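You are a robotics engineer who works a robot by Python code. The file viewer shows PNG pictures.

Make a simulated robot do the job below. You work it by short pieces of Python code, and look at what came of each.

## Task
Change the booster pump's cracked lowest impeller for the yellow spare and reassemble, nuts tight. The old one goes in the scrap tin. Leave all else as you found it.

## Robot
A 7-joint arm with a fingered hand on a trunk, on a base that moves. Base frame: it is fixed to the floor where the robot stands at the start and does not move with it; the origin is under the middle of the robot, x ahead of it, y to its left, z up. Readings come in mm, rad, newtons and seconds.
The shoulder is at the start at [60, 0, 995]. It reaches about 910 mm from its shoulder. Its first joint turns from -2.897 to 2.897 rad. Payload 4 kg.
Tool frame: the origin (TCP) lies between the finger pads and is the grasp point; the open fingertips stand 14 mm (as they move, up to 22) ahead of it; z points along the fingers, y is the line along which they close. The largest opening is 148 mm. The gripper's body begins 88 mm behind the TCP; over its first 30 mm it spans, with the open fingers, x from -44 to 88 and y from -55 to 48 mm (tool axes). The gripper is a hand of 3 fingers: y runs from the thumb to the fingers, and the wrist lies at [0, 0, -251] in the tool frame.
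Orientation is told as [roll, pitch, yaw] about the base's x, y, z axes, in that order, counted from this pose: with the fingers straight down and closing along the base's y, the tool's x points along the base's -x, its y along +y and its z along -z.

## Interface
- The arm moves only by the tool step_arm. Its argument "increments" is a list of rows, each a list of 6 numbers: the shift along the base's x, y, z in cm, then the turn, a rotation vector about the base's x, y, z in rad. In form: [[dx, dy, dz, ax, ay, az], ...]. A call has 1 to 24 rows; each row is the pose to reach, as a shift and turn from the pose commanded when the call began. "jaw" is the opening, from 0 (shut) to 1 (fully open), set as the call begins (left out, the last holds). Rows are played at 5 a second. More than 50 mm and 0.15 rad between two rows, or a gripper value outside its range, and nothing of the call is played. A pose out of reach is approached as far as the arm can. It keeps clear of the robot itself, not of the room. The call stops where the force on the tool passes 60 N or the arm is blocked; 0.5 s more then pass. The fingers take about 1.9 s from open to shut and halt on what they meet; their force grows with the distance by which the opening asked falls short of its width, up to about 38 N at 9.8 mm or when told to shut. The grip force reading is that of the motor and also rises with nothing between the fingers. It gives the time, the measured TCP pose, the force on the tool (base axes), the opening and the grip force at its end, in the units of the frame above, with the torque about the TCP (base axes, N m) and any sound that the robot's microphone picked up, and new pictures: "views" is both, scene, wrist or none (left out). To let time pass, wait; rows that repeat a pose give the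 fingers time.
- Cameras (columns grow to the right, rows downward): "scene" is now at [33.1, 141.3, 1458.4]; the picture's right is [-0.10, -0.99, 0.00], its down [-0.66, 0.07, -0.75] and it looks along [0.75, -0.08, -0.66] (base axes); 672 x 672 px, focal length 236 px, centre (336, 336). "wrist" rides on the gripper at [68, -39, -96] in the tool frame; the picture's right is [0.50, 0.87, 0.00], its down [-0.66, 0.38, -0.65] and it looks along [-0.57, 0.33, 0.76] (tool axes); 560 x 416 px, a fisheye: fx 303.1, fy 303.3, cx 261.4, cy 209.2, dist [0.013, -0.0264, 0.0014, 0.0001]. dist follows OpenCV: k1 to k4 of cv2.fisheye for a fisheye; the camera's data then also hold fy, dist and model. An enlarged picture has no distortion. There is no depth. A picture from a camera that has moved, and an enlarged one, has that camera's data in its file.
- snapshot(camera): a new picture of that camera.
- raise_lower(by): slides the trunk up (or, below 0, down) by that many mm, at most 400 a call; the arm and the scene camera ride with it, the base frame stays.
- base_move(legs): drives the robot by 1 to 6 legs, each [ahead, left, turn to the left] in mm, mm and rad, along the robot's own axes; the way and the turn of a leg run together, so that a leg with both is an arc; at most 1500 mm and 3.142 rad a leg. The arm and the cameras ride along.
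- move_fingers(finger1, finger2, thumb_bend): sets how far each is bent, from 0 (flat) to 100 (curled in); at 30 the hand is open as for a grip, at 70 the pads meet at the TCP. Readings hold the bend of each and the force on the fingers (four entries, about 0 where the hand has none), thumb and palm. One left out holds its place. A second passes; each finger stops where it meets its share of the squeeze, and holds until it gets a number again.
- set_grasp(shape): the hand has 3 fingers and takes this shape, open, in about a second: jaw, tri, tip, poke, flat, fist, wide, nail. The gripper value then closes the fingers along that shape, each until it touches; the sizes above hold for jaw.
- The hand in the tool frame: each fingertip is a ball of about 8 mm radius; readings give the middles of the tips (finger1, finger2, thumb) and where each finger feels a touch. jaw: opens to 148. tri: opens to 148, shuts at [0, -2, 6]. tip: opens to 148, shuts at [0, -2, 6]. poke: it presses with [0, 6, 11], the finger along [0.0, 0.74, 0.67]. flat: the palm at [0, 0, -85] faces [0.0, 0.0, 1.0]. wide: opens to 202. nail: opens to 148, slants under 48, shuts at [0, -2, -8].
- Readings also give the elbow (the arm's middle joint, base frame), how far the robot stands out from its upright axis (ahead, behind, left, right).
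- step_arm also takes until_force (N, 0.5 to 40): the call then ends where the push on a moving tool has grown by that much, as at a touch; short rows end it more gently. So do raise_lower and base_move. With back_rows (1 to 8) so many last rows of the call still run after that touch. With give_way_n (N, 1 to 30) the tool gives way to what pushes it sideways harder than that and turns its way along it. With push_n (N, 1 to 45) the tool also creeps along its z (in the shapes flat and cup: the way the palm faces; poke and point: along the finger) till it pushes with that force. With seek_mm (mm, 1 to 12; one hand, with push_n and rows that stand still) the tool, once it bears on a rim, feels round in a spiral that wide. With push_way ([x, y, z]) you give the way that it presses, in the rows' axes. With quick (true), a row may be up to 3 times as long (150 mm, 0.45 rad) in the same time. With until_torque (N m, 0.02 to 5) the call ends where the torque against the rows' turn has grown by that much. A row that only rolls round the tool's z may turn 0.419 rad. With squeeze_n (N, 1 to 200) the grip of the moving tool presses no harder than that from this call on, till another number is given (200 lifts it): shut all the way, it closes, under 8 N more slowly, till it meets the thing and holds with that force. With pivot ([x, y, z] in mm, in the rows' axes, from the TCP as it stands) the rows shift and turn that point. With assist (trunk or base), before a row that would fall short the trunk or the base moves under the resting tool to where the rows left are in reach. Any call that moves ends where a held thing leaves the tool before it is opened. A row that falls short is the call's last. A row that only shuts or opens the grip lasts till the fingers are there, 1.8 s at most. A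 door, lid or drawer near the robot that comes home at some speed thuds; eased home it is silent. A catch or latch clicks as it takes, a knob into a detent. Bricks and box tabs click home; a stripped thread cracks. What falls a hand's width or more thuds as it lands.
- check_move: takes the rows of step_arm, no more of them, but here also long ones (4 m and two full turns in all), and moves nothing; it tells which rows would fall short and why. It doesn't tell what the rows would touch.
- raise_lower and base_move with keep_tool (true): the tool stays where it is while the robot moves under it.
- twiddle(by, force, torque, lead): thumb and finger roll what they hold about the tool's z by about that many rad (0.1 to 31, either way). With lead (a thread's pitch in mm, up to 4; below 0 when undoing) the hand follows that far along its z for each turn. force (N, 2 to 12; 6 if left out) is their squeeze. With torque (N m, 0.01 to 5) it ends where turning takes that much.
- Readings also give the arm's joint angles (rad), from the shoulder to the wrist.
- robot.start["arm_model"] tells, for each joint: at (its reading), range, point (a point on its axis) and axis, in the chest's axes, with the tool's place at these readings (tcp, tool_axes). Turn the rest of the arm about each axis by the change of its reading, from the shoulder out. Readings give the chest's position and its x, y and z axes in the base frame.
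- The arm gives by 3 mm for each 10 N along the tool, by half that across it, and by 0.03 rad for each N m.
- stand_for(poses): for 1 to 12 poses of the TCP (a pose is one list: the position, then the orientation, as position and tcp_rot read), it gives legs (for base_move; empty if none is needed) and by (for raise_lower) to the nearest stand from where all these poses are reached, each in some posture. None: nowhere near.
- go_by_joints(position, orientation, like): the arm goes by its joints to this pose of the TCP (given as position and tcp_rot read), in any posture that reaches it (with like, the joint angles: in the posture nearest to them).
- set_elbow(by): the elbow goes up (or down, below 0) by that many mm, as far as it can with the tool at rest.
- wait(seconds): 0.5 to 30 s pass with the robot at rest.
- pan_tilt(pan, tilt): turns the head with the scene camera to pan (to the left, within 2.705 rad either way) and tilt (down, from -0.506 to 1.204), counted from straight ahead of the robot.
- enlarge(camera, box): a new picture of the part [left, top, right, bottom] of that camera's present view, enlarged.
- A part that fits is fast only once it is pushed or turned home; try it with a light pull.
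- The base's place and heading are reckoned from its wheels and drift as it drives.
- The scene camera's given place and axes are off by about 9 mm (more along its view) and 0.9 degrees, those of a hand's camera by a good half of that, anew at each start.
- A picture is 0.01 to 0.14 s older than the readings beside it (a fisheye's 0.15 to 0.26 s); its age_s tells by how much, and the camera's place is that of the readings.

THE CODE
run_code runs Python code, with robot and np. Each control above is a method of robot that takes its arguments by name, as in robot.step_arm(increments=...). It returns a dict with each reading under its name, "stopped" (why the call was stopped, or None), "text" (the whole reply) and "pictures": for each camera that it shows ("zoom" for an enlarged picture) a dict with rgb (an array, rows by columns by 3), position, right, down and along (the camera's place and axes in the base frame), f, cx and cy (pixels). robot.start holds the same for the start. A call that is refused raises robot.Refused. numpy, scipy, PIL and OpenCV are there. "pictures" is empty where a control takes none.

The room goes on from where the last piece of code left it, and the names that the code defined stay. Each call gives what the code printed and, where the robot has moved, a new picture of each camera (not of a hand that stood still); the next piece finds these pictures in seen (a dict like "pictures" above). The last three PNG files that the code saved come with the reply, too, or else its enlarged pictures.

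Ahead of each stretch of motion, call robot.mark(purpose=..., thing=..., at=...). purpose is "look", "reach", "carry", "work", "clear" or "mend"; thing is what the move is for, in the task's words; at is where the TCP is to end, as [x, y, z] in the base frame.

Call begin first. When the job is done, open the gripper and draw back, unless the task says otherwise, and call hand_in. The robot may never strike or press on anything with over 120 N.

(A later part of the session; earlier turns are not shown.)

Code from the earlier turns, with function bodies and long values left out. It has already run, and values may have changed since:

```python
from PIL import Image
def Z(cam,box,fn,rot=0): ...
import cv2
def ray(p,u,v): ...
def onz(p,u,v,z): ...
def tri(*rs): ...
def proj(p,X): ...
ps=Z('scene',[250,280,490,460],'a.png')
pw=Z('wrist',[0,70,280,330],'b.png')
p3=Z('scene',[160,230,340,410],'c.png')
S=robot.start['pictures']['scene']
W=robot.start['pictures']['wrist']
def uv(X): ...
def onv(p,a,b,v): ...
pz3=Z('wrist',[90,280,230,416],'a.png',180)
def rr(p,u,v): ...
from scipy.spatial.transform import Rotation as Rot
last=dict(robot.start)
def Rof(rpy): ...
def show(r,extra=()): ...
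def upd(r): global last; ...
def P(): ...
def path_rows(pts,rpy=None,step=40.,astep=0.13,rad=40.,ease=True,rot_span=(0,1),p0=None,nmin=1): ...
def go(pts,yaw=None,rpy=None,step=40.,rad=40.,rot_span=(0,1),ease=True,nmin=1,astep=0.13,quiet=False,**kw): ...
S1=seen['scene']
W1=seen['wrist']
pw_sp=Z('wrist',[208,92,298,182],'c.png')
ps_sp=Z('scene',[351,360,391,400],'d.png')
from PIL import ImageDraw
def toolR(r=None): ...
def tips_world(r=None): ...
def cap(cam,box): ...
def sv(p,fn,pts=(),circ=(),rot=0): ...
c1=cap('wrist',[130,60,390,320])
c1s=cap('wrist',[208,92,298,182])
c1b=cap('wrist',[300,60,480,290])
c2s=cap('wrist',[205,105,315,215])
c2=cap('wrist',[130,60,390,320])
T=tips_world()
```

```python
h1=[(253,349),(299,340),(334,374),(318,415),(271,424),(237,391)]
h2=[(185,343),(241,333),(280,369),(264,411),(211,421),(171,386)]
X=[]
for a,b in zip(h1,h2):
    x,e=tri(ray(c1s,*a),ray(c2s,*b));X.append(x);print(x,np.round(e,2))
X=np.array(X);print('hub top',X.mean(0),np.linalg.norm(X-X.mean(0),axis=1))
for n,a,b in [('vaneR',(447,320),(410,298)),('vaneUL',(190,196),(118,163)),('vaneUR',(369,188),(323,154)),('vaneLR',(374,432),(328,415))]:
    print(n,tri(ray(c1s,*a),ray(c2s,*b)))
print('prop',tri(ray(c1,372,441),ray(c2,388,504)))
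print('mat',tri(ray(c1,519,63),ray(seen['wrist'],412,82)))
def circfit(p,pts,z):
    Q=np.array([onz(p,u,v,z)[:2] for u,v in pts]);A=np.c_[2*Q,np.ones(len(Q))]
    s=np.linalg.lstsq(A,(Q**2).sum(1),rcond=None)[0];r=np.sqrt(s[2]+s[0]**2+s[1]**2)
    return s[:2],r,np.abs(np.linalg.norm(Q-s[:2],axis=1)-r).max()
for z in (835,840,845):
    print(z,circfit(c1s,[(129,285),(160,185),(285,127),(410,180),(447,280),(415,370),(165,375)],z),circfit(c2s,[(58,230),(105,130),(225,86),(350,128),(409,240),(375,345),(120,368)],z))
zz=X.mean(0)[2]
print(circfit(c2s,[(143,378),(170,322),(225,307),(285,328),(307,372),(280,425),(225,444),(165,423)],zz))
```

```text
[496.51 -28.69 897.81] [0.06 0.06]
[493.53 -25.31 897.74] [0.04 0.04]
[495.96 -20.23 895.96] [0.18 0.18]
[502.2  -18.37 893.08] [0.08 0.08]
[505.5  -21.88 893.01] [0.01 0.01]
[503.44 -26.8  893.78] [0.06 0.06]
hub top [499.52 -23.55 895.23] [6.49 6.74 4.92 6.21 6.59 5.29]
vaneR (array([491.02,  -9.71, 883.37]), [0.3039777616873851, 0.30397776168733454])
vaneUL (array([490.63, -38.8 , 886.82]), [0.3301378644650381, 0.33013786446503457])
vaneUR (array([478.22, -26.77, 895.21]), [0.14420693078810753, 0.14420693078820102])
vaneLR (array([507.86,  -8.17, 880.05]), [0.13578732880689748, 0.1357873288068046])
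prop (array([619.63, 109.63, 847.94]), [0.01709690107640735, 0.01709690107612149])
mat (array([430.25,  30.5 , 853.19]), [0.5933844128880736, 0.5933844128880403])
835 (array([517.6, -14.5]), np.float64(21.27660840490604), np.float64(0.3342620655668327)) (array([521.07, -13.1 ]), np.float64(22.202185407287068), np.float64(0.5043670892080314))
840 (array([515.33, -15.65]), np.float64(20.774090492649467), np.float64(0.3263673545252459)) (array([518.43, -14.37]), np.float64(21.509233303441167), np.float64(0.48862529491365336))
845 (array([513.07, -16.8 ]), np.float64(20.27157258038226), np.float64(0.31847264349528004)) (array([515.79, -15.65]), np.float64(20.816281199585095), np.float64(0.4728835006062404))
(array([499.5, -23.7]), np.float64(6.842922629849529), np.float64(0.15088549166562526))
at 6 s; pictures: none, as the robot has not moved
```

```python
for z in (865,870,875,880,885,890):
    a=circfit(c1s,[(214,385),(235,335),(285,316),(335,334),(356,378),(335,425),(285,445),(236,428)],z)
    b=circfit(c2s,[(143,378),(170,322),(225,307),(285,328),(307,372),(280,425),(225,444),(165,423)],z)
    A=np.array([onz(c1s,*q,z) for q in h1]);B=np.array([onz(c2s,*q,z) for q in h2])
    print(z,a[0],round(a[1],2),b[0],round(b[1],2),'hex',np.linalg.norm(A-A.mean(0),axis=1).mean().round(3),np.linalg.norm(B-B.mean(0),axis=1).mean().round(3))
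s2=cap('scene',[345,345,395,395]);T=tips_world();sv(s2,'a.png',T,[(t,8) for t in T])
print(last['fingertips'],last['text'])
```

```text
865 [514.99 -15.69] 8.5 [518.56 -14.54] 8.91 hex 5.844 6.02
870 [512.42 -17.  ] 8.27 [515.4  -16.05] 8.57 hex 5.683 5.789
875 [509.85 -18.3 ] 8.03 [512.25 -17.57] 8.23 hex 5.522 5.557
880 [507.28 -19.61] 7.8 [509.1  -19.08] 7.89 hex 5.361 5.326
885 [504.71 -20.92] 7.57 [505.95 -20.6 ] 7.54 hex 5.2 5.095
890 [502.14 -22.23] 7.33 [502.8  -22.11] 7.2 hex 5.04 4.864
[[23.9, 14.0, 6.1], [-24.3, 13.2, 5.8], [0.6, -27.3, 6.3]] t: 6.5
position: [503.6, -15.9, 897.2]
tcp_rot: [-0.001, 0.001, -0.001]
force: [0.7, -0.1, 0.5]
moment: [0.0, 0.0, 0.0]
grip_width: 38.8
grasp_force: 0.2
shape: tip
bend: [60.0, 60.0, 60.0]
finger forces: [0.0, 0.0, 0.0, 0.0, 0.1, 0.1]
fingertips: [[23.9, 14.0, 6.1], [-24.3, 13.2, 5.8], [0.6, -27.3, 6.3]]
joint angles: [-0.248, 0.382, -0.353, 1.791, 0.154, 0.997, -1.737]
elbow: [215.9, 25.8, 1291.7]
joints allow a turn about the tool's z of: [5.411, -1.396]
trunk travel left (down, up): [-430.0, 160.0]
robot x, y, heading: [-4.8, 0.1, 0.005]
stands out: [567.0, 285.0, 327.0, 261.0]
chest position: [0.2, -0.2, 994.1]
chest axes: [[1.0, 0.0, -0.0001], [0.0, 1.0, -0.0001], [0.0001, 0.0001, 1.0]]
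head pan, tilt: [-0.105, 0.723]
at 6 s; pictures: a.png
```

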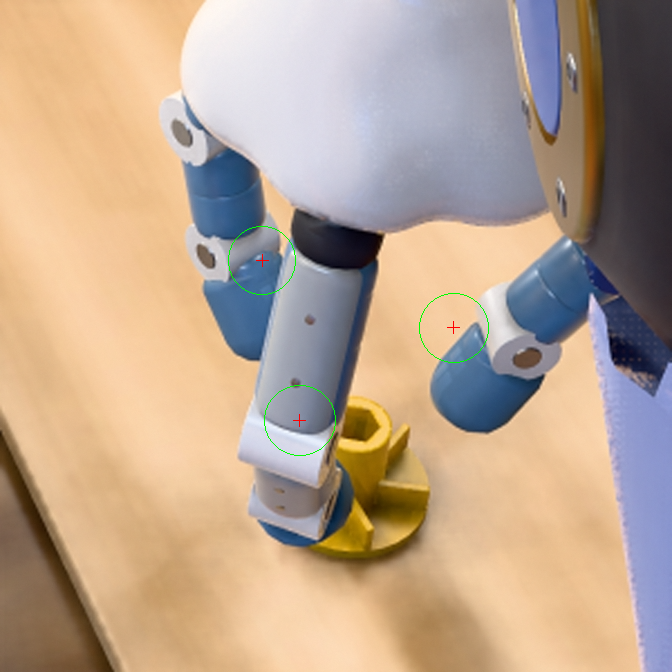

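```python
for du,dv in [(10,68),(12,62),(8,74)]:
    print(tri(ray(s2,357-du,424-dv),ray(c2s,225,376)))
zt=879
c=onz(c2s,225,376,zt);print(c)
# disc height: the z at which the disc is coaxial with the hub
for z in (850,853,856,859): print(z,circfit(c2s,[(58,230),(105,130),(225,86),(350,128),(409,240),(375,345),(120,368)],z))
for z in (860,863,866,869):
    q=[onz(c2s,*a,z)[:2] for a in [(410,293),(122,160),(316,153),(322,418)]]
    print(z,[np.linalg.norm(k-c[:2]).round(1) for k in q])
```

```text
(array([507.72, -19.55, 879.83]), [1.142655168687609, 1.1426551686875537])
(array([508.32, -19.19, 877.84]), [1.7190293237965566, 1.7190293237964458])
(array([507.13, -19.91, 881.83]), [0.5687836343504575, 0.5687836343505075])
[509.55 -18.81 879.  ]
850 (array([513.15, -16.93]), np.float64(20.12332909574535), np.float64(0.4571417063230747))
853 (array([511.57, -17.69]), np.float64(19.70755783343538), np.float64(0.44769662974244895))
856 (array([509.99, -18.46]), np.float64(19.291786571124174), np.float64(0.43825155316650566))
859 (array([508.4 , -19.22]), np.float64(18.876015308815607), np.float64(0.42880647658797244))
860 [np.float64(19.2), np.float64(16.7), np.float64(16.3), np.float64(21.5)]
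863 [np.float64(18.8), np.float64(17.7), np.float64(17.5), np.float64(19.5)]
866 [np.float64(18.5), np.float64(18.7), np.float64(18.8), np.float64(17.6)]
869 [np.float64(18.5), np.float64(19.8), np.float64(20.1), np.float64(15.7)]
at 6 s; pictures: none, as the robot has not moved
```

```python
B=np.array([onz(c2s,*q,879) for q in h2]);d=B-B.mean(0)
def hexang(d): return np.angle(np.exp(6j*np.arctan2(d[:,1],d[:,0])).sum())/6
print(np.degrees(hexang(d)))
r=go([[508,-20,888],[508,-20,879]],yaw=hexang(d),step=8,rad=5,until_force=4)
c3=cap('wrist',[190,110,330,250]);sv(c3,'a.png',tips_world())
def grip(jaw,n=1,**kw):
    r=upd(robot.step_arm(increments=[[0]*6]*n,jaw=jaw,**kw));show(r,['fingertips','finger forces']);return r
if not r['stopped']:
    r=grip(0,squeeze_n=10)
    c4=cap('wrist',[190,110,330,250]);sv(c4,'b.png',tips_world());print(r['text'])
```

```text
12.119234962695378
{'t': 8.0, 'stopped': None, 'position': [507.8, -20.2, 881.0], 'tcp_rot': [0.001, -0.004, 0.215], 'force': [-1.1, -1.2, -0.4], 'moment': [-0.02, -0.01, -0.05], 'grip_width': 38.9, 'grasp_force': 0.0}
{'t': 9.5, 'stopped': None, 'position': [507.9, -20.2, 880.8], 'tcp_rot': [-0.001, -0.001, 0.212], 'force': [0.2, 0.0, -0.5], 'moment': [-0.02, 0.02, -0.03], 'grip_width': 10.3, 'grasp_force': 10.1, 'fingertips': [[11.3, 6.9, 5.8], [-13.1, 5.9, 6.5], [0.4, -11.7, 5.5]], 'finger forces': [5.3, 5.4, 0.0, 0.0, 5.4, 0.0]}
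t: 9.5
position: [507.9, -20.2, 880.8]
tcp_rot: [-0.001, -0.001, 0.212]
force: [0.2, 0.0, -0.5]
mean force: [0.06, 0.12, 0.57]
moment: [-0.02, 0.02, -0.03]
grip_width: 10.3
grasp_force: 10.1
shape: tip
bend: [67.0, 66.0, 68.0]
finger forces: [5.3, 5.4, 0.0, 0.0, 5.4, 0.0]
fingertips: [[11.3, 6.9, 5.8], [-13.1, 5.9, 6.5], [0.4, -11.7, 5.5]]
touch: [[7.3, 4.3, 5.8], [-7.9, 5.3, 5.9], [-0.4, -6.3, 5.9]]
joint angles: [-0.195, 0.412, -0.3, 1.801, 0.147, 0.946, -1.95]
elbow: [227.1, 21.7, 1286.7]
joints allow a turn about the tool's z of: [5.76, -1.222]
trunk travel left (down, up): [-430.0, 160.0]
robot x, y, heading: [-4.8, 0.1, 0.005]
stands out: [559.0, 285.0, 327.0, 261.0]
chest position: [0.2, -0.2, 994.1]
chest axes: [[1.0, 0.0, -0.0001], [0.0, 1.0, -0.0001], [0.0001, 0.0001, 1.0]]
head pan, tilt: [-0.105, 0.723]
at 10 s; pictures: scene, wrist, a.png, b.png
```

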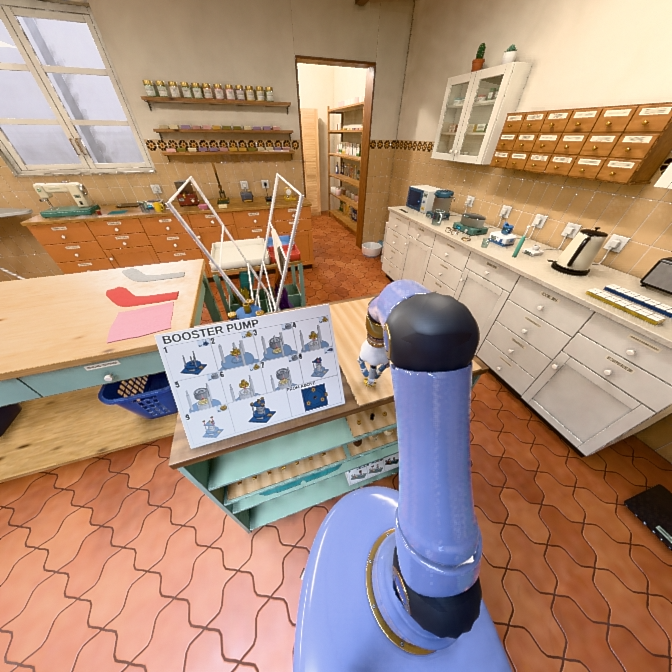

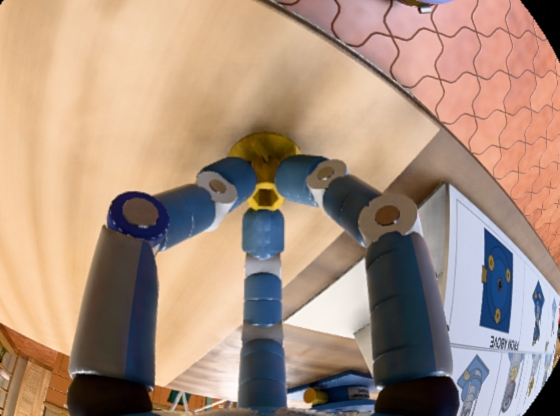

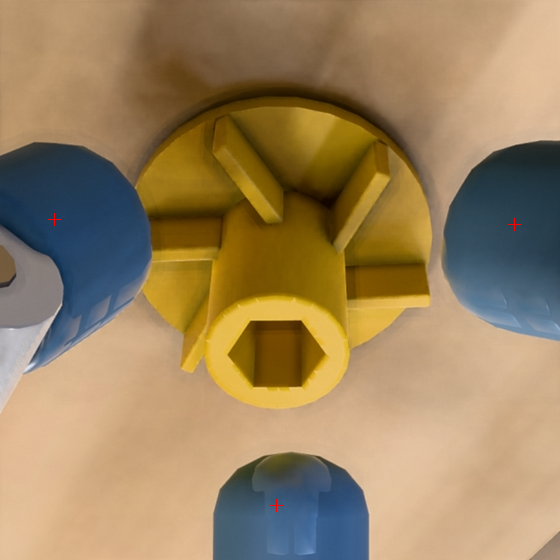

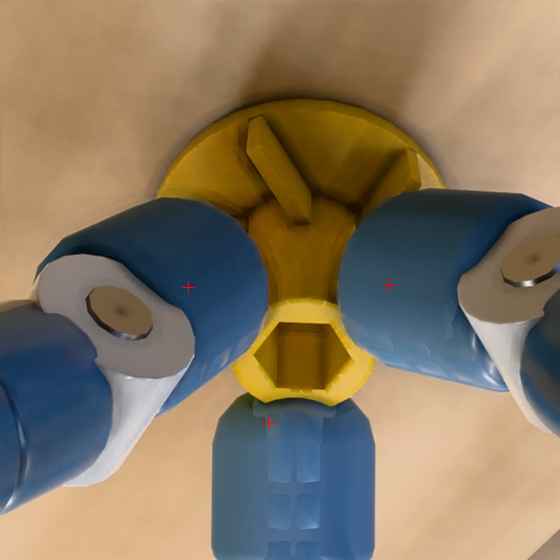

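```python
h3=[(248,321),(303,321),(327,355),(303,387),(254,387),(228,354)]
h4=[(278,323),(331,324),(351,358),(325,390),(276,388),(253,355)]
for z in (870,873,876,879,882):
    o=[]
    for p,h in ((c1s,h1),(c2s,h2),(c3,h3),(c4,h4)):
        A=np.array([onz(p,*q,z) for q in h]);o.append((A.mean(0)[:2],np.linalg.norm(A-A.mean(0),axis=1).mean().round(3)))
    print(z,*[f'{a} {b}' for a,b in o])
s3=cap('scene',[345,350,395,400]);T=tips_world();sv(s3,'a.png',T,[(t,8) for t in T])
sS=cap('scene',[0,250,260,510]);sv(sS,'b.png')
```

```text
870 [512.43 -16.91] 5.683 [515.38 -15.95] 5.789 [513.7 -15.6] 5.88 [511.87 -13.24] 5.825
873 [510.89 -17.7 ] 5.586 [513.49 -16.86] 5.65 [511.9  -17.19] 5.714 [510.11 -14.9 ] 5.66
876 [509.35 -18.48] 5.49 [511.6  -17.77] 5.511 [510.09 -18.79] 5.548 [508.35 -16.56] 5.495
879 [507.81 -19.27] 5.393 [509.71 -18.69] 5.373 [508.28 -20.38] 5.382 [506.59 -18.22] 5.331
882 [506.26 -20.06] 5.297 [507.82 -19.6 ] 5.234 [506.48 -21.98] 5.216 [504.84 -19.88] 5.166
at 10 s; pictures: a.png, b.png
```

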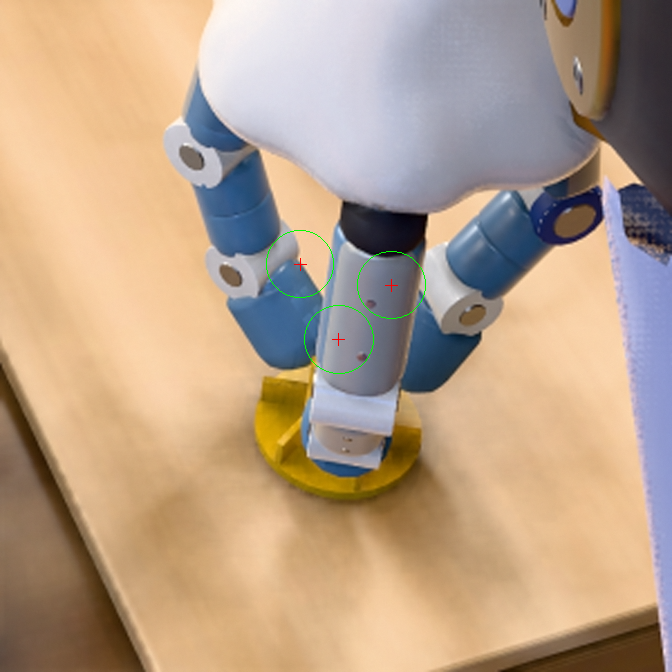

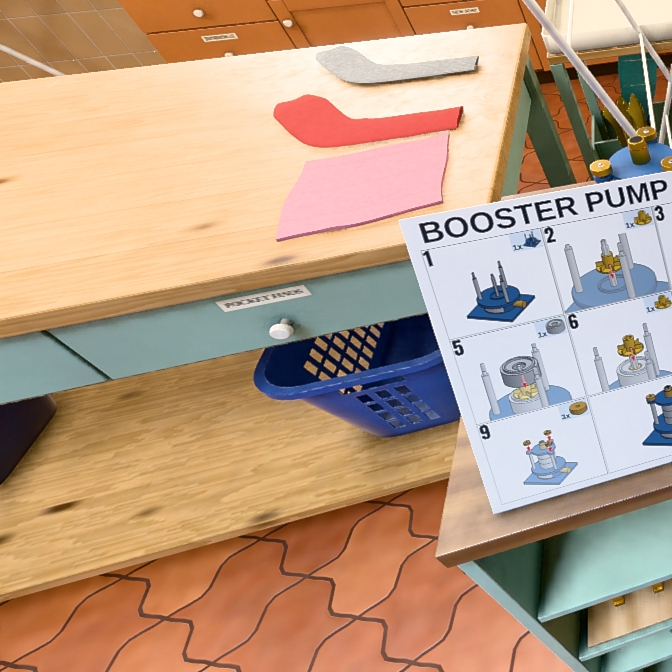

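```python
robot.mark(purpose='carry',thing='yellow spare impeller',at=[330,-70,1170])
r=go([[508,-20,960],[400,-55,1110],[330,-70,1170]],yaw=0.0,rad=70,rot_span=(0.2,1))
c5=cap('wrist',[190,110,330,250]);sv(c5,'a.png')
r=upd(robot.pan_tilt(pan=0.9,tilt=1.05));print(r['text'])
```

```text
{'t': 12.2, 'stopped': None, 'position': [330.2, -70.3, 1167.5], 'tcp_rot': [0.008, -0.008, 0.0], 'force': [0.3, -0.7, -0.5], 'moment': [0.02, 0.02, 0.02], 'grip_width': 11.4, 'grasp_force': 9.9}
t: 13.9
position: [330.5, -70.3, 1167.3]
tcp_rot: [0.006, -0.006, 0.002]
force: [0.4, 0.4, -0.1]
moment: [0.01, 0.0, -0.02]
grip_width: 11.3
grasp_force: 10.1
shape: tip
bend: [68.0, 67.0, 67.0]
finger forces: [8.2, 9.2, 0.1, 0.0, 9.3, 0.0]
fingertips: [[10.8, 7.4, 5.1], [-12.9, 6.4, 5.9], [0.6, -11.9, 5.9]]
touch: [[6.7, 4.0, 5.5], [-8.1, 4.3, 6.3], [0.2, -6.6, 4.4]]
joint angles: [-0.218, -0.234, -0.363, 1.623, -0.075, 1.733, -1.721]
elbow: [19.8, -19.3, 1326.1]
trunk travel left (down, up): [-430.0, 160.0]
robot x, y, heading: [-4.8, 0.1, 0.005]
stands out: [384.0, 285.0, 318.0, 261.0]
chest position: [-0.2, 0.2, 993.7]
chest axes: [[1.0, 0.0, 0.0], [0.0, 1.0, 0.0], [0.0, 0.0, 1.0]]
head pan, tilt: [0.901, 1.049]
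at 14 s; pictures: scene, wrist, a.png
```

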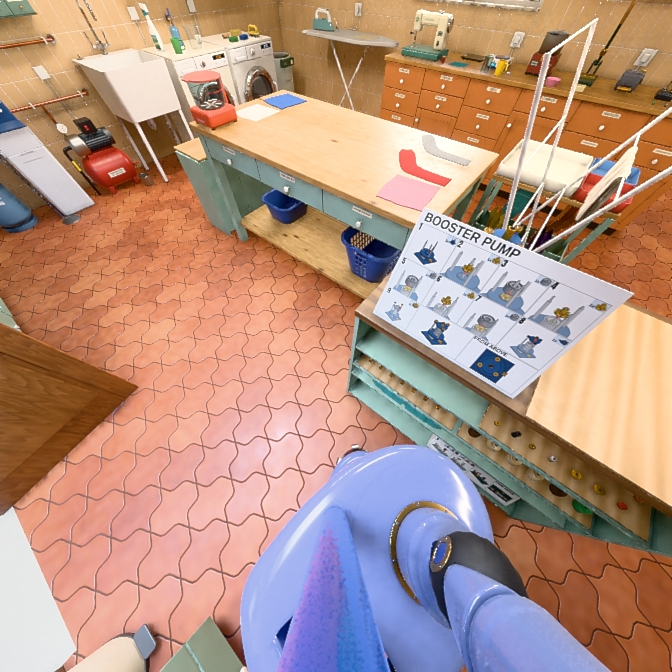

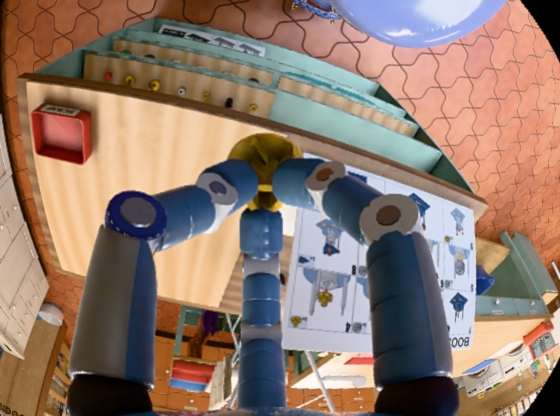

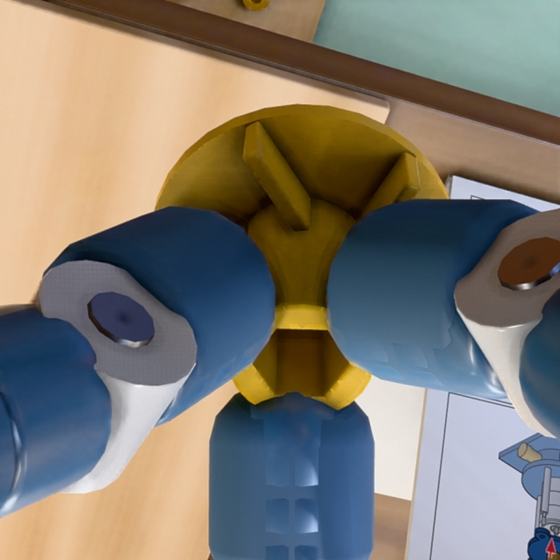

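```python
S2=seen['scene'];W2=seen['wrist']
print({a:b for a,b in S2.items() if a!='rgb'})
zt=850
FL=onz(W2,487,201,zt);FR=onz(W2,18,76,zt);print(FL,FR,onz(S2,356,311,zt),tri(ray(W2,487,201),ray(W,288,124)))
th=np.arctan2(FR[0]-FL[0],FL[1]-FR[1]);print(th,np.linalg.norm(FL-FR))
U=np.array([np.cos(th),np.sin(th),0]);V=np.array([-np.sin(th),np.cos(th),0]);O=np.r_[FR[:2],0]
for n,a,z in [('cab',(137,387),0),('cab2',(0,512),0),('cab3',(20,330),0),('benchfoot',(349,391),0),('tableleg',(245,240),0),('wheel',(352,450),60),('FL',(356,311),850)]:
    X=onz(S2,*a,z);print(n,X,uv(X))
print('knob',uv(tri(ray(S2,357,224),ray(W,329,277))[0]),uv(tri(ray(sS,281,328),ray(W,329,277))[0]))
print('tin',onz(W2,62,133,870),uv(onz(W2,62,133,870)),'robot',uv([-5,0,0]))
sv(cap('scene',[230,400,500,670]),'a.png');sv(cap('wrist',[270,0,520,120]),'b.png');sv(cap('scene',[0,260,260,520]),'c.png')
```

```text
{'position': array([ -14.7,  208.1, 1430.3]), 'right': array([ 0.78, -0.62,  0.  ]), 'down': array([-0.54, -0.68, -0.5 ]), 'along': array([ 0.31,  0.39, -0.87]), 'f': 236.1, 'cx': 336.0, 'cy': 336.0, 'age_s': 0.103}
[307.98 494.05 850.  ] [ 522.05 -428.5   850.  ] [293.98 499.99 850.  ] (array([309.46, 525.25, 828.06]), [1.0210186492801347, 1.0210186492801743])
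0.22800717535551351 947.0583719281256
cab [-699.96 1334.46    0.  ] [-791.9  1993.55    0.  ]
cab2 [-1408.56  1095.82     0.  ] [-1536.09  1921.26     0.  ]
cab3 [-1228.44  2283.25     0.  ] [-1092.23  3037.24     0.  ]
benchfoot [315.96 495.97   0.  ] [  8.21 947.12   0.  ]
tableleg [ 473.86 2158.54    0.  ] [ 537.82 2530.97    0.  ]
wheel [112.15 233.12  60.  ] [-249.74  737.15   60.  ]
FL [293.98 499.99 850.  ] [-12.3  956.01 850.  ]
knob [1039.29 1655.41  268.41] [ 442.19 1270.93  774.69]
tin [ 579.9  -302.11  870.  ] [ 84.92 110.05 870.  ] robot [-416.55  536.54    0.  ]
at 14 s; pictures: a.png, b.png, c.png
```

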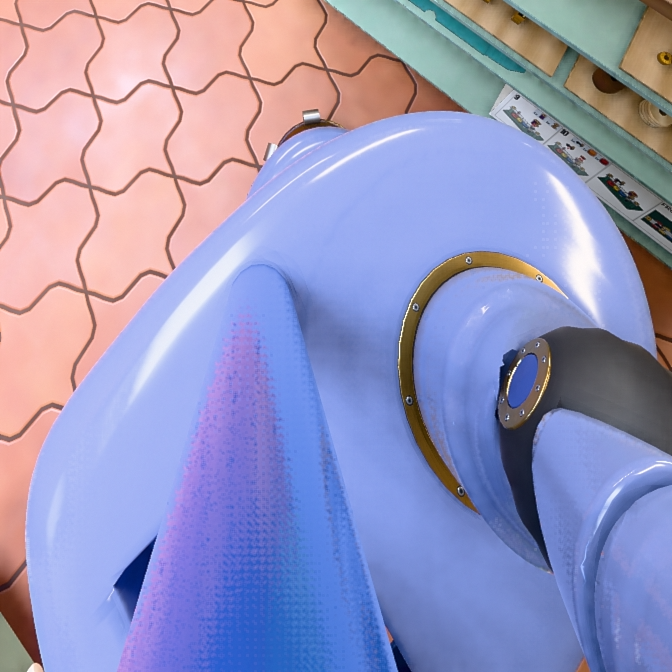

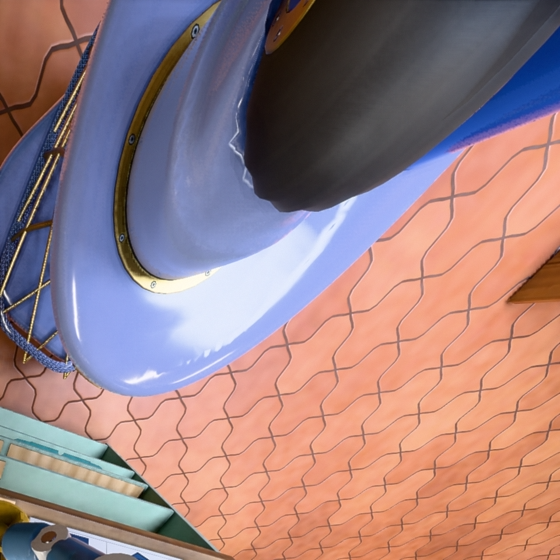

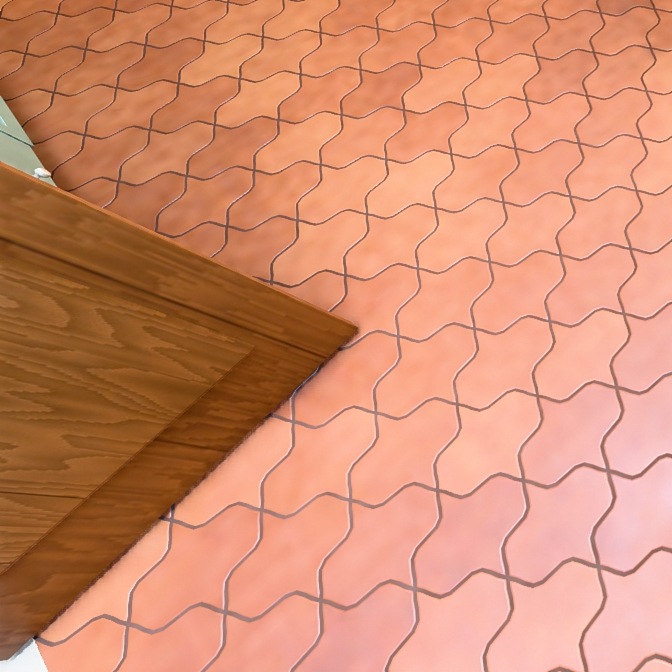

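```python
for z in (750,800,850):
    print(z,[onz(S,*a,z)[:2] for a in [(365,487),(330,505),(305,560),(295,640)]],[onz(S2,*a,z)[:2] for a in [(415,445),(360,455),(290,520),(241,610),(480,490)]])
for z in (750,800): print(z,[onz(W2,*a,z)[:2] for a in [(335,10),(380,38),(425,47),(470,33),(505,5)]])
a=cap('wrist',[440,160,530,250]);sv(a,'a.png')
b=cap('scene',[330,270,410,350]);sv(b,'b.png')
```

```text
750 [array([227.71,  43.95]), array([197.97, 138.9 ]), array([103.71, 201.85]), array([ -2.33, 220.91])] [array([185.58, 126.7 ]), array([ 56.89, 198.84]), array([-157.22,  198.39]), array([-311.74,  138.52]), array([234.07, -38.37])]
800 [array([213.97,  50.82]), array([186.33, 139.07]), array([ 98.72, 197.57]), array([  0.17, 215.29])] [array([170.86, 132.69]), array([ 51.62, 199.52]), array([-146.74,  199.11]), array([-289.91,  143.63]), array([215.79, -20.25])]
850 [array([200.24,  57.69]), array([174.7 , 139.24]), array([ 93.74, 193.3 ]), array([  2.67, 209.67])] [array([156.14, 138.67]), array([ 46.36, 200.2 ]), array([-136.27,  199.82]), array([-268.07,  148.75]), array([197.5 ,  -2.14])]
750 [array([224.79,   8.4 ]), array([217.38, 100.07]), array([173.01, 179.51]), array([ 80.1 , 237.54]), array([-39.11, 264.94])]
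800 [array([228.37,  -3.07]), array([221.68,  79.69]), array([181.63, 151.41]), array([ 97.74, 203.81]), array([ -9.87, 228.54])]
at 14 s; pictures: a.png, b.png
```

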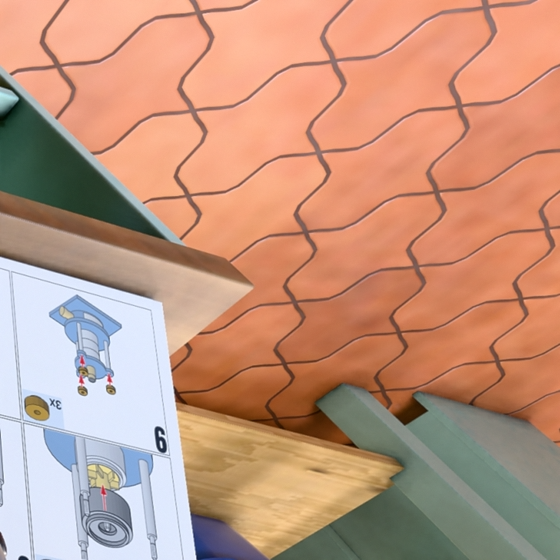

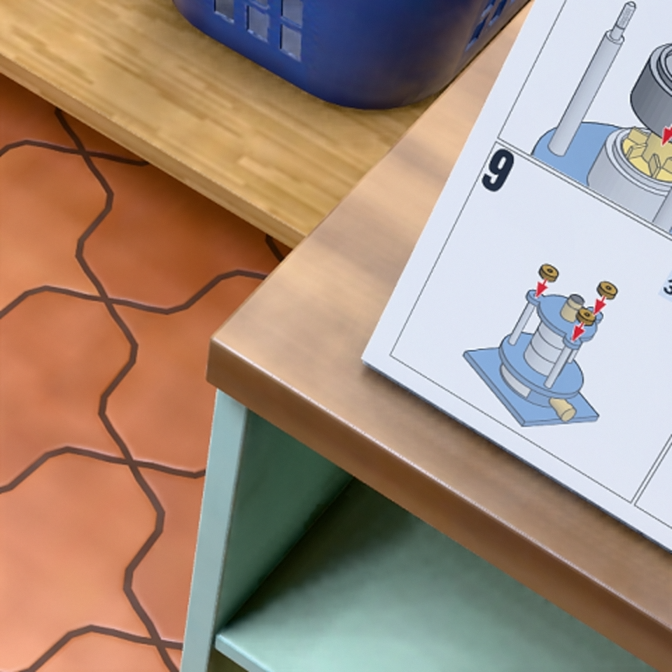

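```python
print(tri(ray(a,253,286),ray(b,212,339),ray(W,288,124)),onz(a,253,286,850),onz(b,212,339,850))
th=0.21;U=np.array([np.cos(th),np.sin(th),0]);V=np.array([-np.sin(th),np.cos(th),0]);O=np.array([302,512,0.])
def legs_for(start,wps):
    x,y,h=start;legs=[]
    for (X,Y,H) in wps:
        d=np.array([X-x,Y-y]);c,s=np.cos(h),np.sin(h);l=np.array([c*d[0]+s*d[1],-s*d[0]+c*d[1]]);t=H-h
        if abs(t)>1e-6:
            Vm=np.array([[np.sin(t),-(1-np.cos(t))],[1-np.cos(t),np.sin(t)]])/t;l=np.linalg.solve(Vm,l)
        legs.append([float(l[0]),float(l[1]),float(t)]);x,y,h=X,Y,H
    return legs
def bw(u,w,hd): X=O+u*U+w*V; return (X[0],X[1],np.radians(hd)+th)
wps=[bw(-390,60,-14),bw(-170,360,-42),bw(150,315,-62)]
legs=legs_for(last['robot x, y, heading'],wps);print(wps,legs)
# clearance of the path from the bench corner
x,y,h=last['robot x, y, heading'];m=[]
for l in legs:
    for i in range(50):
        h2=h+l[2]/100;x+=(np.cos(h2)*l[0]-np.sin(h2)*l[1])/50;y+=(np.sin(h2)*l[0]+np.cos(h2)*l[1])/50;h+=l[2]/50
        q=uv([x,y,0]);m.append(np.hypot(min(q[0],0),max(q[1],0)))
print(min(m),np.array(m)[::10])
fx,fy,fh=wps[-1]
robot.mark(purpose='carry',thing='yellow spare impeller',at=[fx+335*np.cos(fh)+70*np.sin(fh),fy+335*np.sin(fh)-70*np.cos(fh),1167])
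upd(robot.pan_tilt(pan=-0.15,tilt=0.85))
r=upd(robot.base_move(legs=legs));print(r['text'])
```

```text
(array([306.51, 517.67, 840.1 ]), [9.280346049375453, 9.72921588087716, 4.2067510563046735]) [312.82 514.02 850.  ] [293.75 503.23 850.  ]
[(np.float64(-91.93965073318381), np.float64(489.3824939434701), np.float64(-0.03434609527920615)), (np.float64(60.68918055229895), np.float64(828.6529463268564), np.float64(-0.5230382858376185)), (np.float64(383.0397687571009), np.float64(851.3487231150216), np.float64(-0.8721041362364843))] [[-94.31536179850663, 487.9827422908376, -0.03934609527920615], [53.94217116032675, 371.8572817846193, -0.4886921905584123], [233.65661512903944, 225.60230472546039, -0.34906585039886584]]
315.00111553403235 [406.63 404.76 402.11 398.67 394.46 392.87 379.36 373.16 374.69 383.85
 395.58 373.   356.37 345.27 331.31]
t: 23.9
position: [573.0, 599.2, 1167.6]
tcp_rot: [0.006, -0.004, -0.856]
force: [0.6, 0.2, -0.5]
moment: [0.01, 0.04, -0.03]
grip_width: 11.5
grasp_force: 10.1
shape: tip
bend: [68.0, 67.0, 67.0]
finger forces: [9.1, 9.0, 0.1, 0.0, 9.8, 0.1]
fingertips: [[10.8, 7.4, 5.1], [-12.0, 7.7, 5.4], [-0.1, -10.3, 5.1]]
touch: [[7.0, 3.9, 4.4], [-8.4, 3.3, 6.1], [0.2, -6.7, 5.5]]
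joint angles: [-0.218, -0.234, -0.363, 1.623, -0.075, 1.733, -1.721]
elbow: [403.9, 865.2, 1327.2]
trunk travel left (down, up): [-429.0, 161.0]
robot x, y, heading: [409.2, 893.7, -0.853]
stands out: [384.0, 327.0, 326.0, 288.0]
chest position: [409.6, 894.7, 994.0]
chest axes: [[0.6549, -0.7557, -0.0001], [0.7557, 0.6549, -0.0002], [0.0002, 0.0001, 1.0]]
head pan, tilt: [-0.152, 0.852]
at 24 s; pictures: scene, wrist
```

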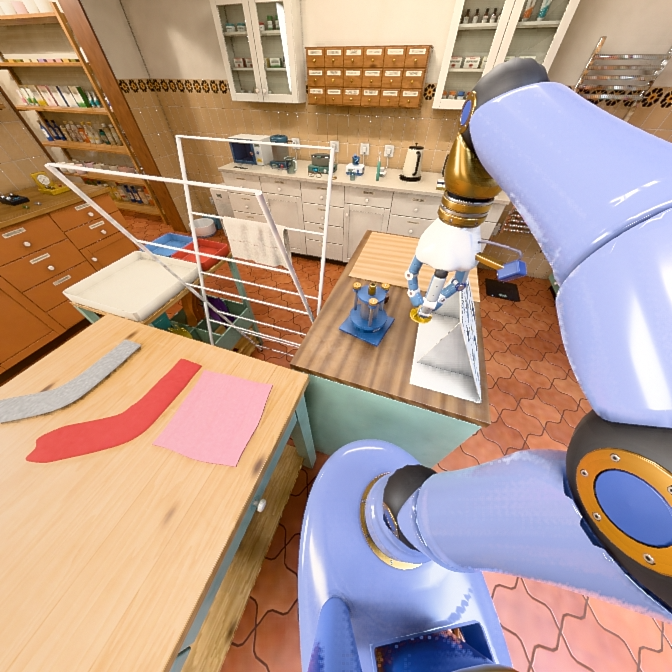

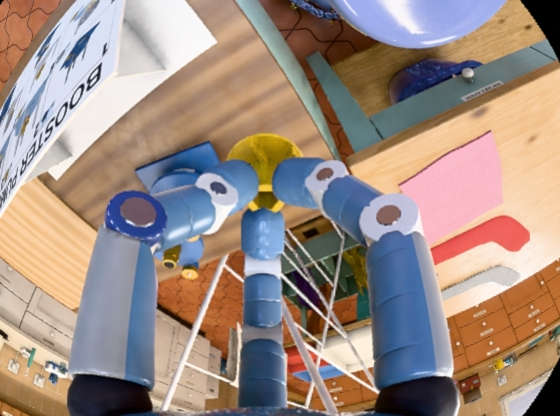

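```python
S3=seen['scene'];W3=seen['wrist']
print({a:b for a,b in S3.items() if a!='rgb'})
sA=cap('scene',[280,225,500,445]);sv(sA,'a.png')
sB=cap('scene',[330,270,410,350]);sv(sB,'b.png')
wA=cap('wrist',[125,130,245,290]);sv(wA,'c.png')
sT=cap('scene',[395,275,455,335])
```

```text
{'position': array([ 530.9,  965.2, 1446.1]), 'right': array([-0.85, -0.53,  0.  ]), 'down': array([-0.4 ,  0.64, -0.66]), 'along': array([ 0.35, -0.56, -0.75]), 'f': 236.1, 'cx': 336.0, 'cy': 336.0, 'age_s': 0.104}
at 24 s; pictures: a.png, b.png, c.png
```

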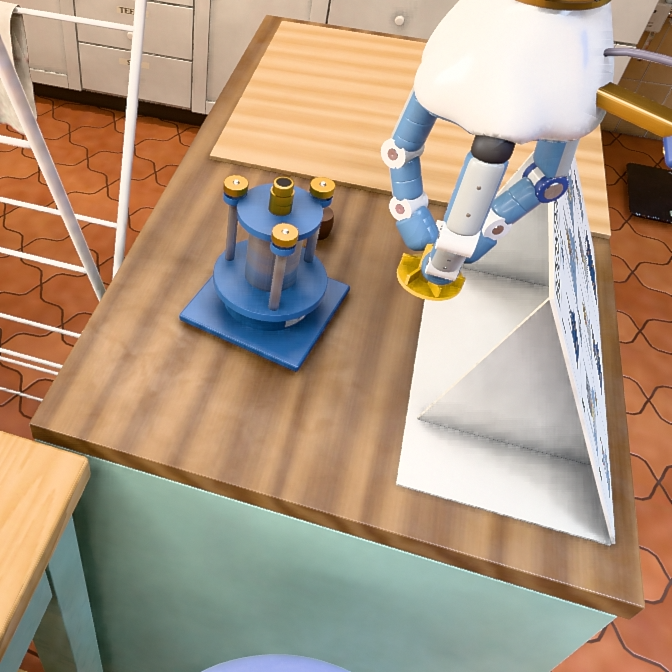

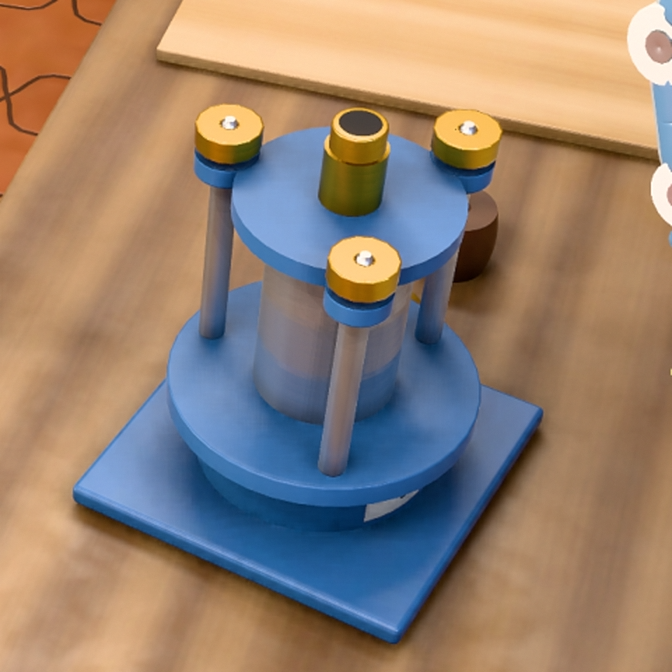

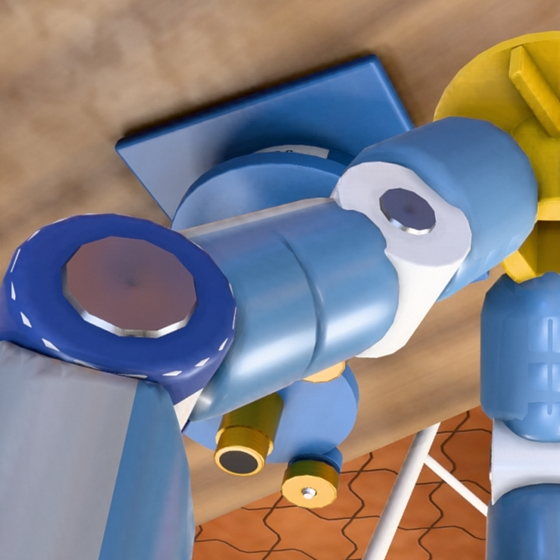

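```python
for n,a_,b_ in [('outlet',(360,123),(239,461)),('nutL',(229,124),(309,492)),('plate near',(396,636),(375,57)),('plate right',(542,409),(117,145))]:
    print(n,tri(ray(sB,*a_),ray(wA,*b_)))
sv(sT,'a.png',[P()+toolR()@np.array([0,0,24.]),P()+toolR()@np.array([0,0,2.])],[(P()+toolR()@np.array([0,0,24.]),19)])
for n,a_,z in [('BL',(32,425),850),('FL',(643,605),850),('prop',(398,484),850),('prop2',(612,544),850),('tablecorner',(88,458),830),('plateL',(180,317),856),('plateN',(297,368),856),('plateR',(349,286),856),('mat',(211,156),855)]:
    X=onz(sA,*a_,z);print(n,X,uv(X))
for n,a_,z in [('BL',(346,157),850),('prop',(217,41),850),('tablecorner',(346,160),830)]:
    X=onz(W3,*a_,z);print('w',n,X,uv(X))
x,y,h=last['robot x, y, heading'];print('shoulder',x+60*np.cos(h),y+60*np.sin(h))
```

```text
outlet (array([ 749.64,  411.14, 1019.1 ]), [5.015169466516393, 5.01516946651657])
nutL (array([801.72, 410.29, 997.78]), [5.19581111392602, 5.19581111392615])
plate near (array([681.92, 476.33, 841.93]), [6.3674977423848445, 6.367497742385034])
plate right (array([680.63, 335.79, 850.79]), [6.216237449930224, 6.216237449930294])
BL [865.76 693.36 850.  ] [589.19  59.85 850.  ]
FL [321.08 562.68 850.  ] [ 29.22  45.59 850.  ]
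prop [533.93 562.56 850.  ] [237.37   1.1  850.  ]
prop2 [353.25 519.19 850.  ] [ 51.62  -3.65 850.  ]
tablecorner [804.73 685.27 830.  ] [527.8   64.67 830.  ]
plateL [815.6  494.75 856.  ] [ 498.72 -123.93  856.  ]
plateN [673.03 491.41 856.  ] [358.59 -97.48 856.  ]
plateR [675.28 348.02 856.  ] [ 330.9  -238.19  856.  ]
mat [941.61 208.69 855.  ] [ 562.33 -429.98  855.  ]
w BL [780.96 674.05 850.  ] [502.22  58.65 850.  ]
w prop [544.04 547.7  850.  ] [244.16 -15.54 850.  ]
w tablecorner [800.67 675.4  830.  ] [521.78  55.86 830.  ]
shoulder 448.66358028770355 848.5045817490758
at 24 s; pictures: a.png
```

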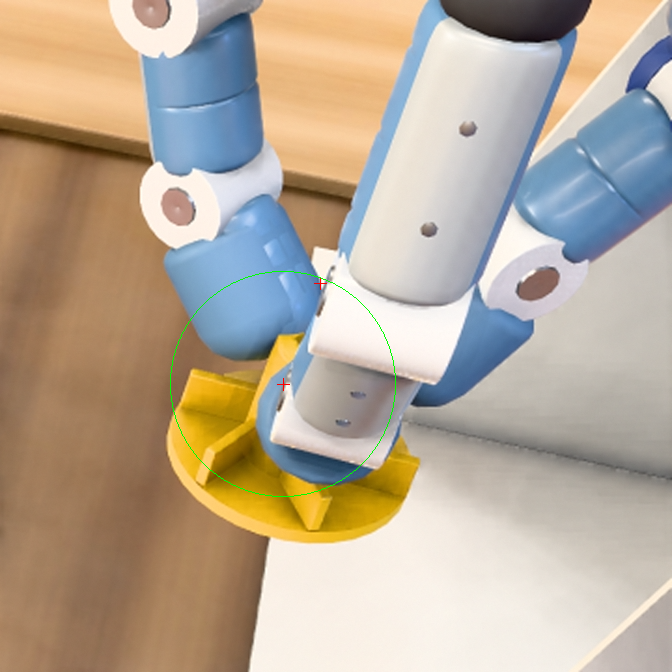

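```python
from scipy.optimize import least_squares
def camR(p): return np.array([p['right'],p['down'],p['along']],float).T
CAL={'wrist':np.zeros(6),'scene':np.zeros(6)}
def fix(p,cam=None,cal=None):
    cam=cam or p.get('cam');c=(cal or CAL)[cam];R=camR(p)
    q=dict(p);q['position']=np.array(p['position'],float)+R@c[:3];R2=R@Rot.from_rotvec(c[3:]).as_matrix()
    q['right'],q['down'],q['along']=R2.T;return q
for p in (ps,p3,ps_sp,S,S1,S2,S3): p['cam']='scene'
for p in (pw,pz3,W,W1,W2,W3): p['cam']='wrist'
OBS=[]  # (name, picture, u, v, sigma px)
def ob(n,p,u,v,s=1.5): OBS.append((n,p,u,v,s))
for i in range(6):
    ob(f'hex{i}',c1s,*h1[i],2);ob(f'hex{i}',c2s,*h2[i],2);ob(f'hex{i}',c3,*h3[i],2)
ob('hub',c1s,*np.mean(h1,0),2);ob('hub',c2s,*np.mean(h2,0),2);ob('hub',c3,*np.mean(h3,0),2);ob('hub',ps_sp,343,278,2);ob('hub',pw,559-540,559-453,3)
ob('prop1',c1,372,441);ob('prop1',c2,388,504)
ob('four',ps,125,209,2);ob('four',pw,559-432,559-206,2)
ob('tc',p3,164,109,2);ob('tc',pz3,559-121,559-266,2)
ob('trol',p3,192,156,3);ob('trol',pz3,559-127,559-324,3)
ob('out1',p3,322,274,3);ob('out1',pz3,559-345,559-453,3)
for n,a_,b_ in [('outlet',(360,123),(239,461)),('nutL',(229,124),(309,492)),('plN',(396,636),(375,57)),('plR',(542,409),(117,145))]:
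    ob(n,sB,*a_,2);ob(n,wA,*b_,2)
ob('prop',sA,398,484,1.5);ob('prop',W3,217,41,1)
KNOWN=[]  # (point, picture, u, v, sigma)
KNOWN.append((sT['tool_p']+sT['tool_R']@np.array([-0.4,0,24.]),sT,292,455,7))
KNOWN.append((c4['tool_p']+c4['tool_R']@np.array([-0.4,0,2.]),c4,*np.mean(h4,0),10))
def bundle(verbose=True,OBS_=None,KN=None):
    O_=OBS if OBS_ is None else OBS_;K_=KNOWN if KN is None else KN
    names=sorted({o[0] for o in O_});X0=[tri(*[ray(fix(o[1]),o[2],o[3]) for o in O_ if o[0]==n])[0] for n in names]
    sg=np.r_[[3]*3,[.006]*3,[6,6,9],[.011]*3]
    def f(x):
        cal={'wrist':x[:6],'scene':x[6:12]};Xs=dict(zip(names,x[12:].reshape(-1,3)));fx={}
        def F(p):
            if id(p) not in fx: fx[id(p)]=fix(p,cal=cal)
            return fx[id(p)]
        r=[x[:12]/sg]
        for n,p,u,v,s in O_: r.append((proj(F(p),Xs[n])-[u,v])/s)
        for X,p,u,v,s in K_: r.append((proj(F(p),X)-[u,v])/s)
        return np.concatenate(r)
    s=least_squares(f,np.r_[CAL['wrist'],CAL['scene'],np.ravel(X0)],x_scale=np.r_[sg,np.ones(3*len(names))*3],loss='soft_l1',f_scale=2)
    CAL['wrist']=s.x[:6];CAL['scene']=s.x[6:12];PT=dict(zip(names,s.x[12:].reshape(-1,3)))
    if verbose:
        sd=np.sqrt(np.diag(np.linalg.pinv(s.jac.T@s.jac)))
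        print('wrist',s.x[:3],s.x[3:6]*1e3,'sd',sd[:3],sd[3:6]*1e3);print('scene',s.x[6:9],s.x[9:12]*1e3,'sd',sd[6:9],sd[9:12]*1e3)
        res=s.fun[12:].reshape(-1,2);print('rms',np.sqrt((res**2).mean()))
        for o,e in zip(O_+K_,res):
            if np.linalg.norm(e)>2.5: print(' big',o[0],o[2:4],e)
    return PT
PT=bundle();print({k:v for k,v in PT.items() if 'hex' not in k})
def topview(p,z,c,half,px=700,ang=0):
    q=fix(p);g=np.linspace(-half,half,px);A,Bq=np.meshgrid(g,-g)
    ca,sa=np.cos(ang),np.sin(ang)
    X=np.stack([c[0]+ca*A-sa*Bq,c[1]+sa*A+ca*Bq,np.full_like(A,z)],-1)-q['position'];C=X@camR(q)
    mu=q['cx']+q['f']*C[...,0]/C[...,2];mv=q['cy']+q['f']*C[...,1]/C[...,2]
    return cv2.remap(q['rgb'],mu.astype('f4'),mv.astype('f4'),cv2.INTER_CUBIC)
for n,a_,z in [('BL',(32,425),848),('FL',(643,605),848),('back',(211,156),848),('prop',(398,484),850),('plateL',(180,317),854),('plateN',(297,368),854),('plateR',(349,286),854),('bead',(327,232),850),('gusset',(418,418),850)]:
    X=onz(fix(sA),*a_,z);print(n,X,uv(X))
Image.fromarray(topview(sA,848,(700,470),300,600)).save('a.png')
```

```text
Traceback (most recent call last):
  File "code23", line 14, in <module>
    ob(f'hex{i}',c1s,*h1[i],2);ob(f'hex{i}',c2s,*h2[i],2);ob(f'hex{i}',c3,*h3[i],2)
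                                                 ~~^^^
TypeError: 'float' object is not subscriptable
at 24 s; pictures: none, as the robot has not moved
```

```python
h2=[(185,343),(241,333),(280,369),(264,411),(211,421),(171,386)]
OBS=[]
for i in range(6):
    ob(f'hex{i}',c1s,*h1[i],2);ob(f'hex{i}',c2s,*h2[i],2);ob(f'hex{i}',c3,*h3[i],2)
ob('hub',c1s,*np.mean(h1,0),2);ob('hub',c2s,*np.mean(h2,0),2);ob('hub',c3,*np.mean(h3,0),2);ob('hub',ps_sp,343,278,2)
ob('prop1',c1,372,441);ob('prop1',c2,388,504)
ob('four',ps,125,209,2);ob('four',pw,559-432,559-206,2)
ob('tc',p3,164,109,2);ob('tc',pz3,559-121,559-266,2)
ob('trol',p3,192,156,3);ob('trol',pz3,559-127,559-324,3)
ob('out1',p3,322,274,3);ob('out1',pz3,559-345,559-453,3)
for n,a_,b_ in [('outlet',(360,123),(239,461)),('nutL',(229,124),(309,492)),('plN',(396,636),(375,57)),('plR',(542,409),(117,145))]:
    ob(n,sB,*a_,2);ob(n,wA,*b_,2)
ob('prop',sA,398,484,1.5);ob('prop',W3,217,41,1)
KNOWN=[]
KNOWN.append((sT['tool_p']+sT['tool_R']@np.array([-0.4,0,24.]),sT,292,455,7))
KNOWN.append((c4['tool_p']+c4['tool_R']@np.array([-0.4,0,2.]),c4,*np.mean(h4,0),10))
def bundle(verbose=True,OBS_=None,KN=None):
    O_=OBS if OBS_ is None else OBS_;K_=KNOWN if KN is None else KN
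    names=sorted({o[0] for o in O_});X0=[tri(*[ray(fix(o[1]),o[2],o[3]) for o in O_ if o[0]==n])[0] for n in names]
    sg=np.r_[[3]*3,[.006]*3,[6,6,9],[.011]*3]
    def f(x):
        cal={'wrist':x[:6],'scene':x[6:12]};Xs=dict(zip(names,x[12:].reshape(-1,3)));fx={}
        def F(p):
            if id(p) not in fx: fx[id(p)]=fix(p,cal=cal)
            return fx[id(p)]
        r=[x[:12]/sg]
        for n,p,u,v,s in O_: r.append((proj(F(p),Xs[n])-[u,v])/s)
        for X,p,u,v,s in K_: r.append((proj(F(p),X)-[u,v])/s)
        return np.concatenate(r)
    s=least_squares(f,np.r_[CAL['wrist'],CAL['scene'],np.ravel(X0)],x_scale=np.r_[sg,np.ones(3*len(names))*3],loss='soft_l1',f_scale=2)
    CAL['wrist']=s.x[:6];CAL['scene']=s.x[6:12];PT=dict(zip(names,s.x[12:].reshape(-1,3)))
    if verbose:
        sd=np.sqrt(np.diag(np.linalg.pinv(s.jac.T@s.jac)))
        print('wrist',s.x[:3],s.x[3:6]*1e3,'sd',sd[:3],sd[3:6]*1e3);print('scene',s.x[6:9],s.x[9:12]*1e3,'sd',sd[6:9],sd[9:12]*1e3)
        res=s.fun[12:].reshape(-1,2);print('rms',np.sqrt((res**2).mean()))
        for o,e in zip(O_+K_,res):
            if np.linalg.norm(e)>2.5: print(' big',o[0],o[2:4],e)
    return PT
PT=bundle();print({k:v for k,v in PT.items() if 'hex' not in k})
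def topview(p,z,c,half,px=700,ang=0):
    q=fix(p);g=np.linspace(-half,half,px);A,Bq=np.meshgrid(g,-g)
    ca,sa=np.cos(ang),np.sin(ang)
    X=np.stack([c[0]+ca*A-sa*Bq,c[1]+sa*A+ca*Bq,np.full_like(A,z)],-1)-q['position'];C=X@camR(q)
    mu=q['cx']+q['f']*C[...,0]/C[...,2];mv=q['cy']+q['f']*C[...,1]/C[...,2]
    return cv2.remap(q['rgb'],mu.astype('f4'),mv.astype('f4'),cv2.INTER_CUBIC)
for n,a_,z in [('BL',(32,425),848),('FL',(643,605),848),('back',(211,156),848),('prop',(398,484),850),('plateL',(180,317),854),('plateN',(297,368),854),('plateR',(349,286),854),('bead',(327,232),850),('gusset',(418,418),850)]:
    X=onz(fix(sA),*a_,z);print(n,X,uv(X))
Image.fromarray(topview(sA,848,(700,470),300,600)).save('a.png')
```

```text
wrist [-8.8  -2.61  2.33] [-22.58  -8.29   0.67] sd [1.22 1.11 2.34] [3.27 2.59 3.98]
scene [-2.28  0.44  4.4 ] [ 26.83   4.76 -13.01] sd [3.26 3.12 4.36] [4.76 4.67 5.61]
rms 1.050746052937684
 big prop (217, 41) [-0.31 -2.69]
 big [508.29 -20.12 878.8 ] (np.float64(302.3333333333333), np.float64(356.3333333333333)) [ 6.85 -0.31]
{'four': array([ 545.02,  197.31, 1074.51]), 'hub': array([516.51, -26.25, 876.95]), 'nutL': array([816.11, 385.73, 996.38]), 'out1': array([ 749.61,  372.52, 1024.  ]), 'outlet': array([ 762.78,  386.12, 1017.06]), 'plN': array([686.24, 462.43, 852.72]), 'plR': array([686.32, 320.77, 861.85]), 'prop': array([544.99, 534.36, 845.39]), 'prop1': array([633.36, 106.01, 845.66]), 'tc': array([1494.52,  787.58,  889.77]), 'trol': array([1446.59,  748.43,  828.54])}
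BL [877.87 673.52 848.  ] [596.89  37.93 848.  ]
FL [326.14 536.21 848.  ] [ 28.65  18.65 848.  ]
back [972.48 156.43 848.  ] [ 581.63 -487.53  848.  ]
prop [542.45 538.37 850.  ] [240.67 -24.34 850.  ]
plateL [831.24 467.31 854.  ] [ 508.29 -154.04  854.  ]
plateN [685.23 463.31 854.  ] [ 364.66 -127.51  854.  ]
plateR [689.63 312.   854.  ] [ 337.42 -276.41  854.  ]
bead [755.68 227.29 850.  ] [ 384.36 -373.03  850.  ]
gusset [553.04 452.88 850.  ] [ 233.2  -110.16  850.  ]
at 24 s; pictures: a.png
```

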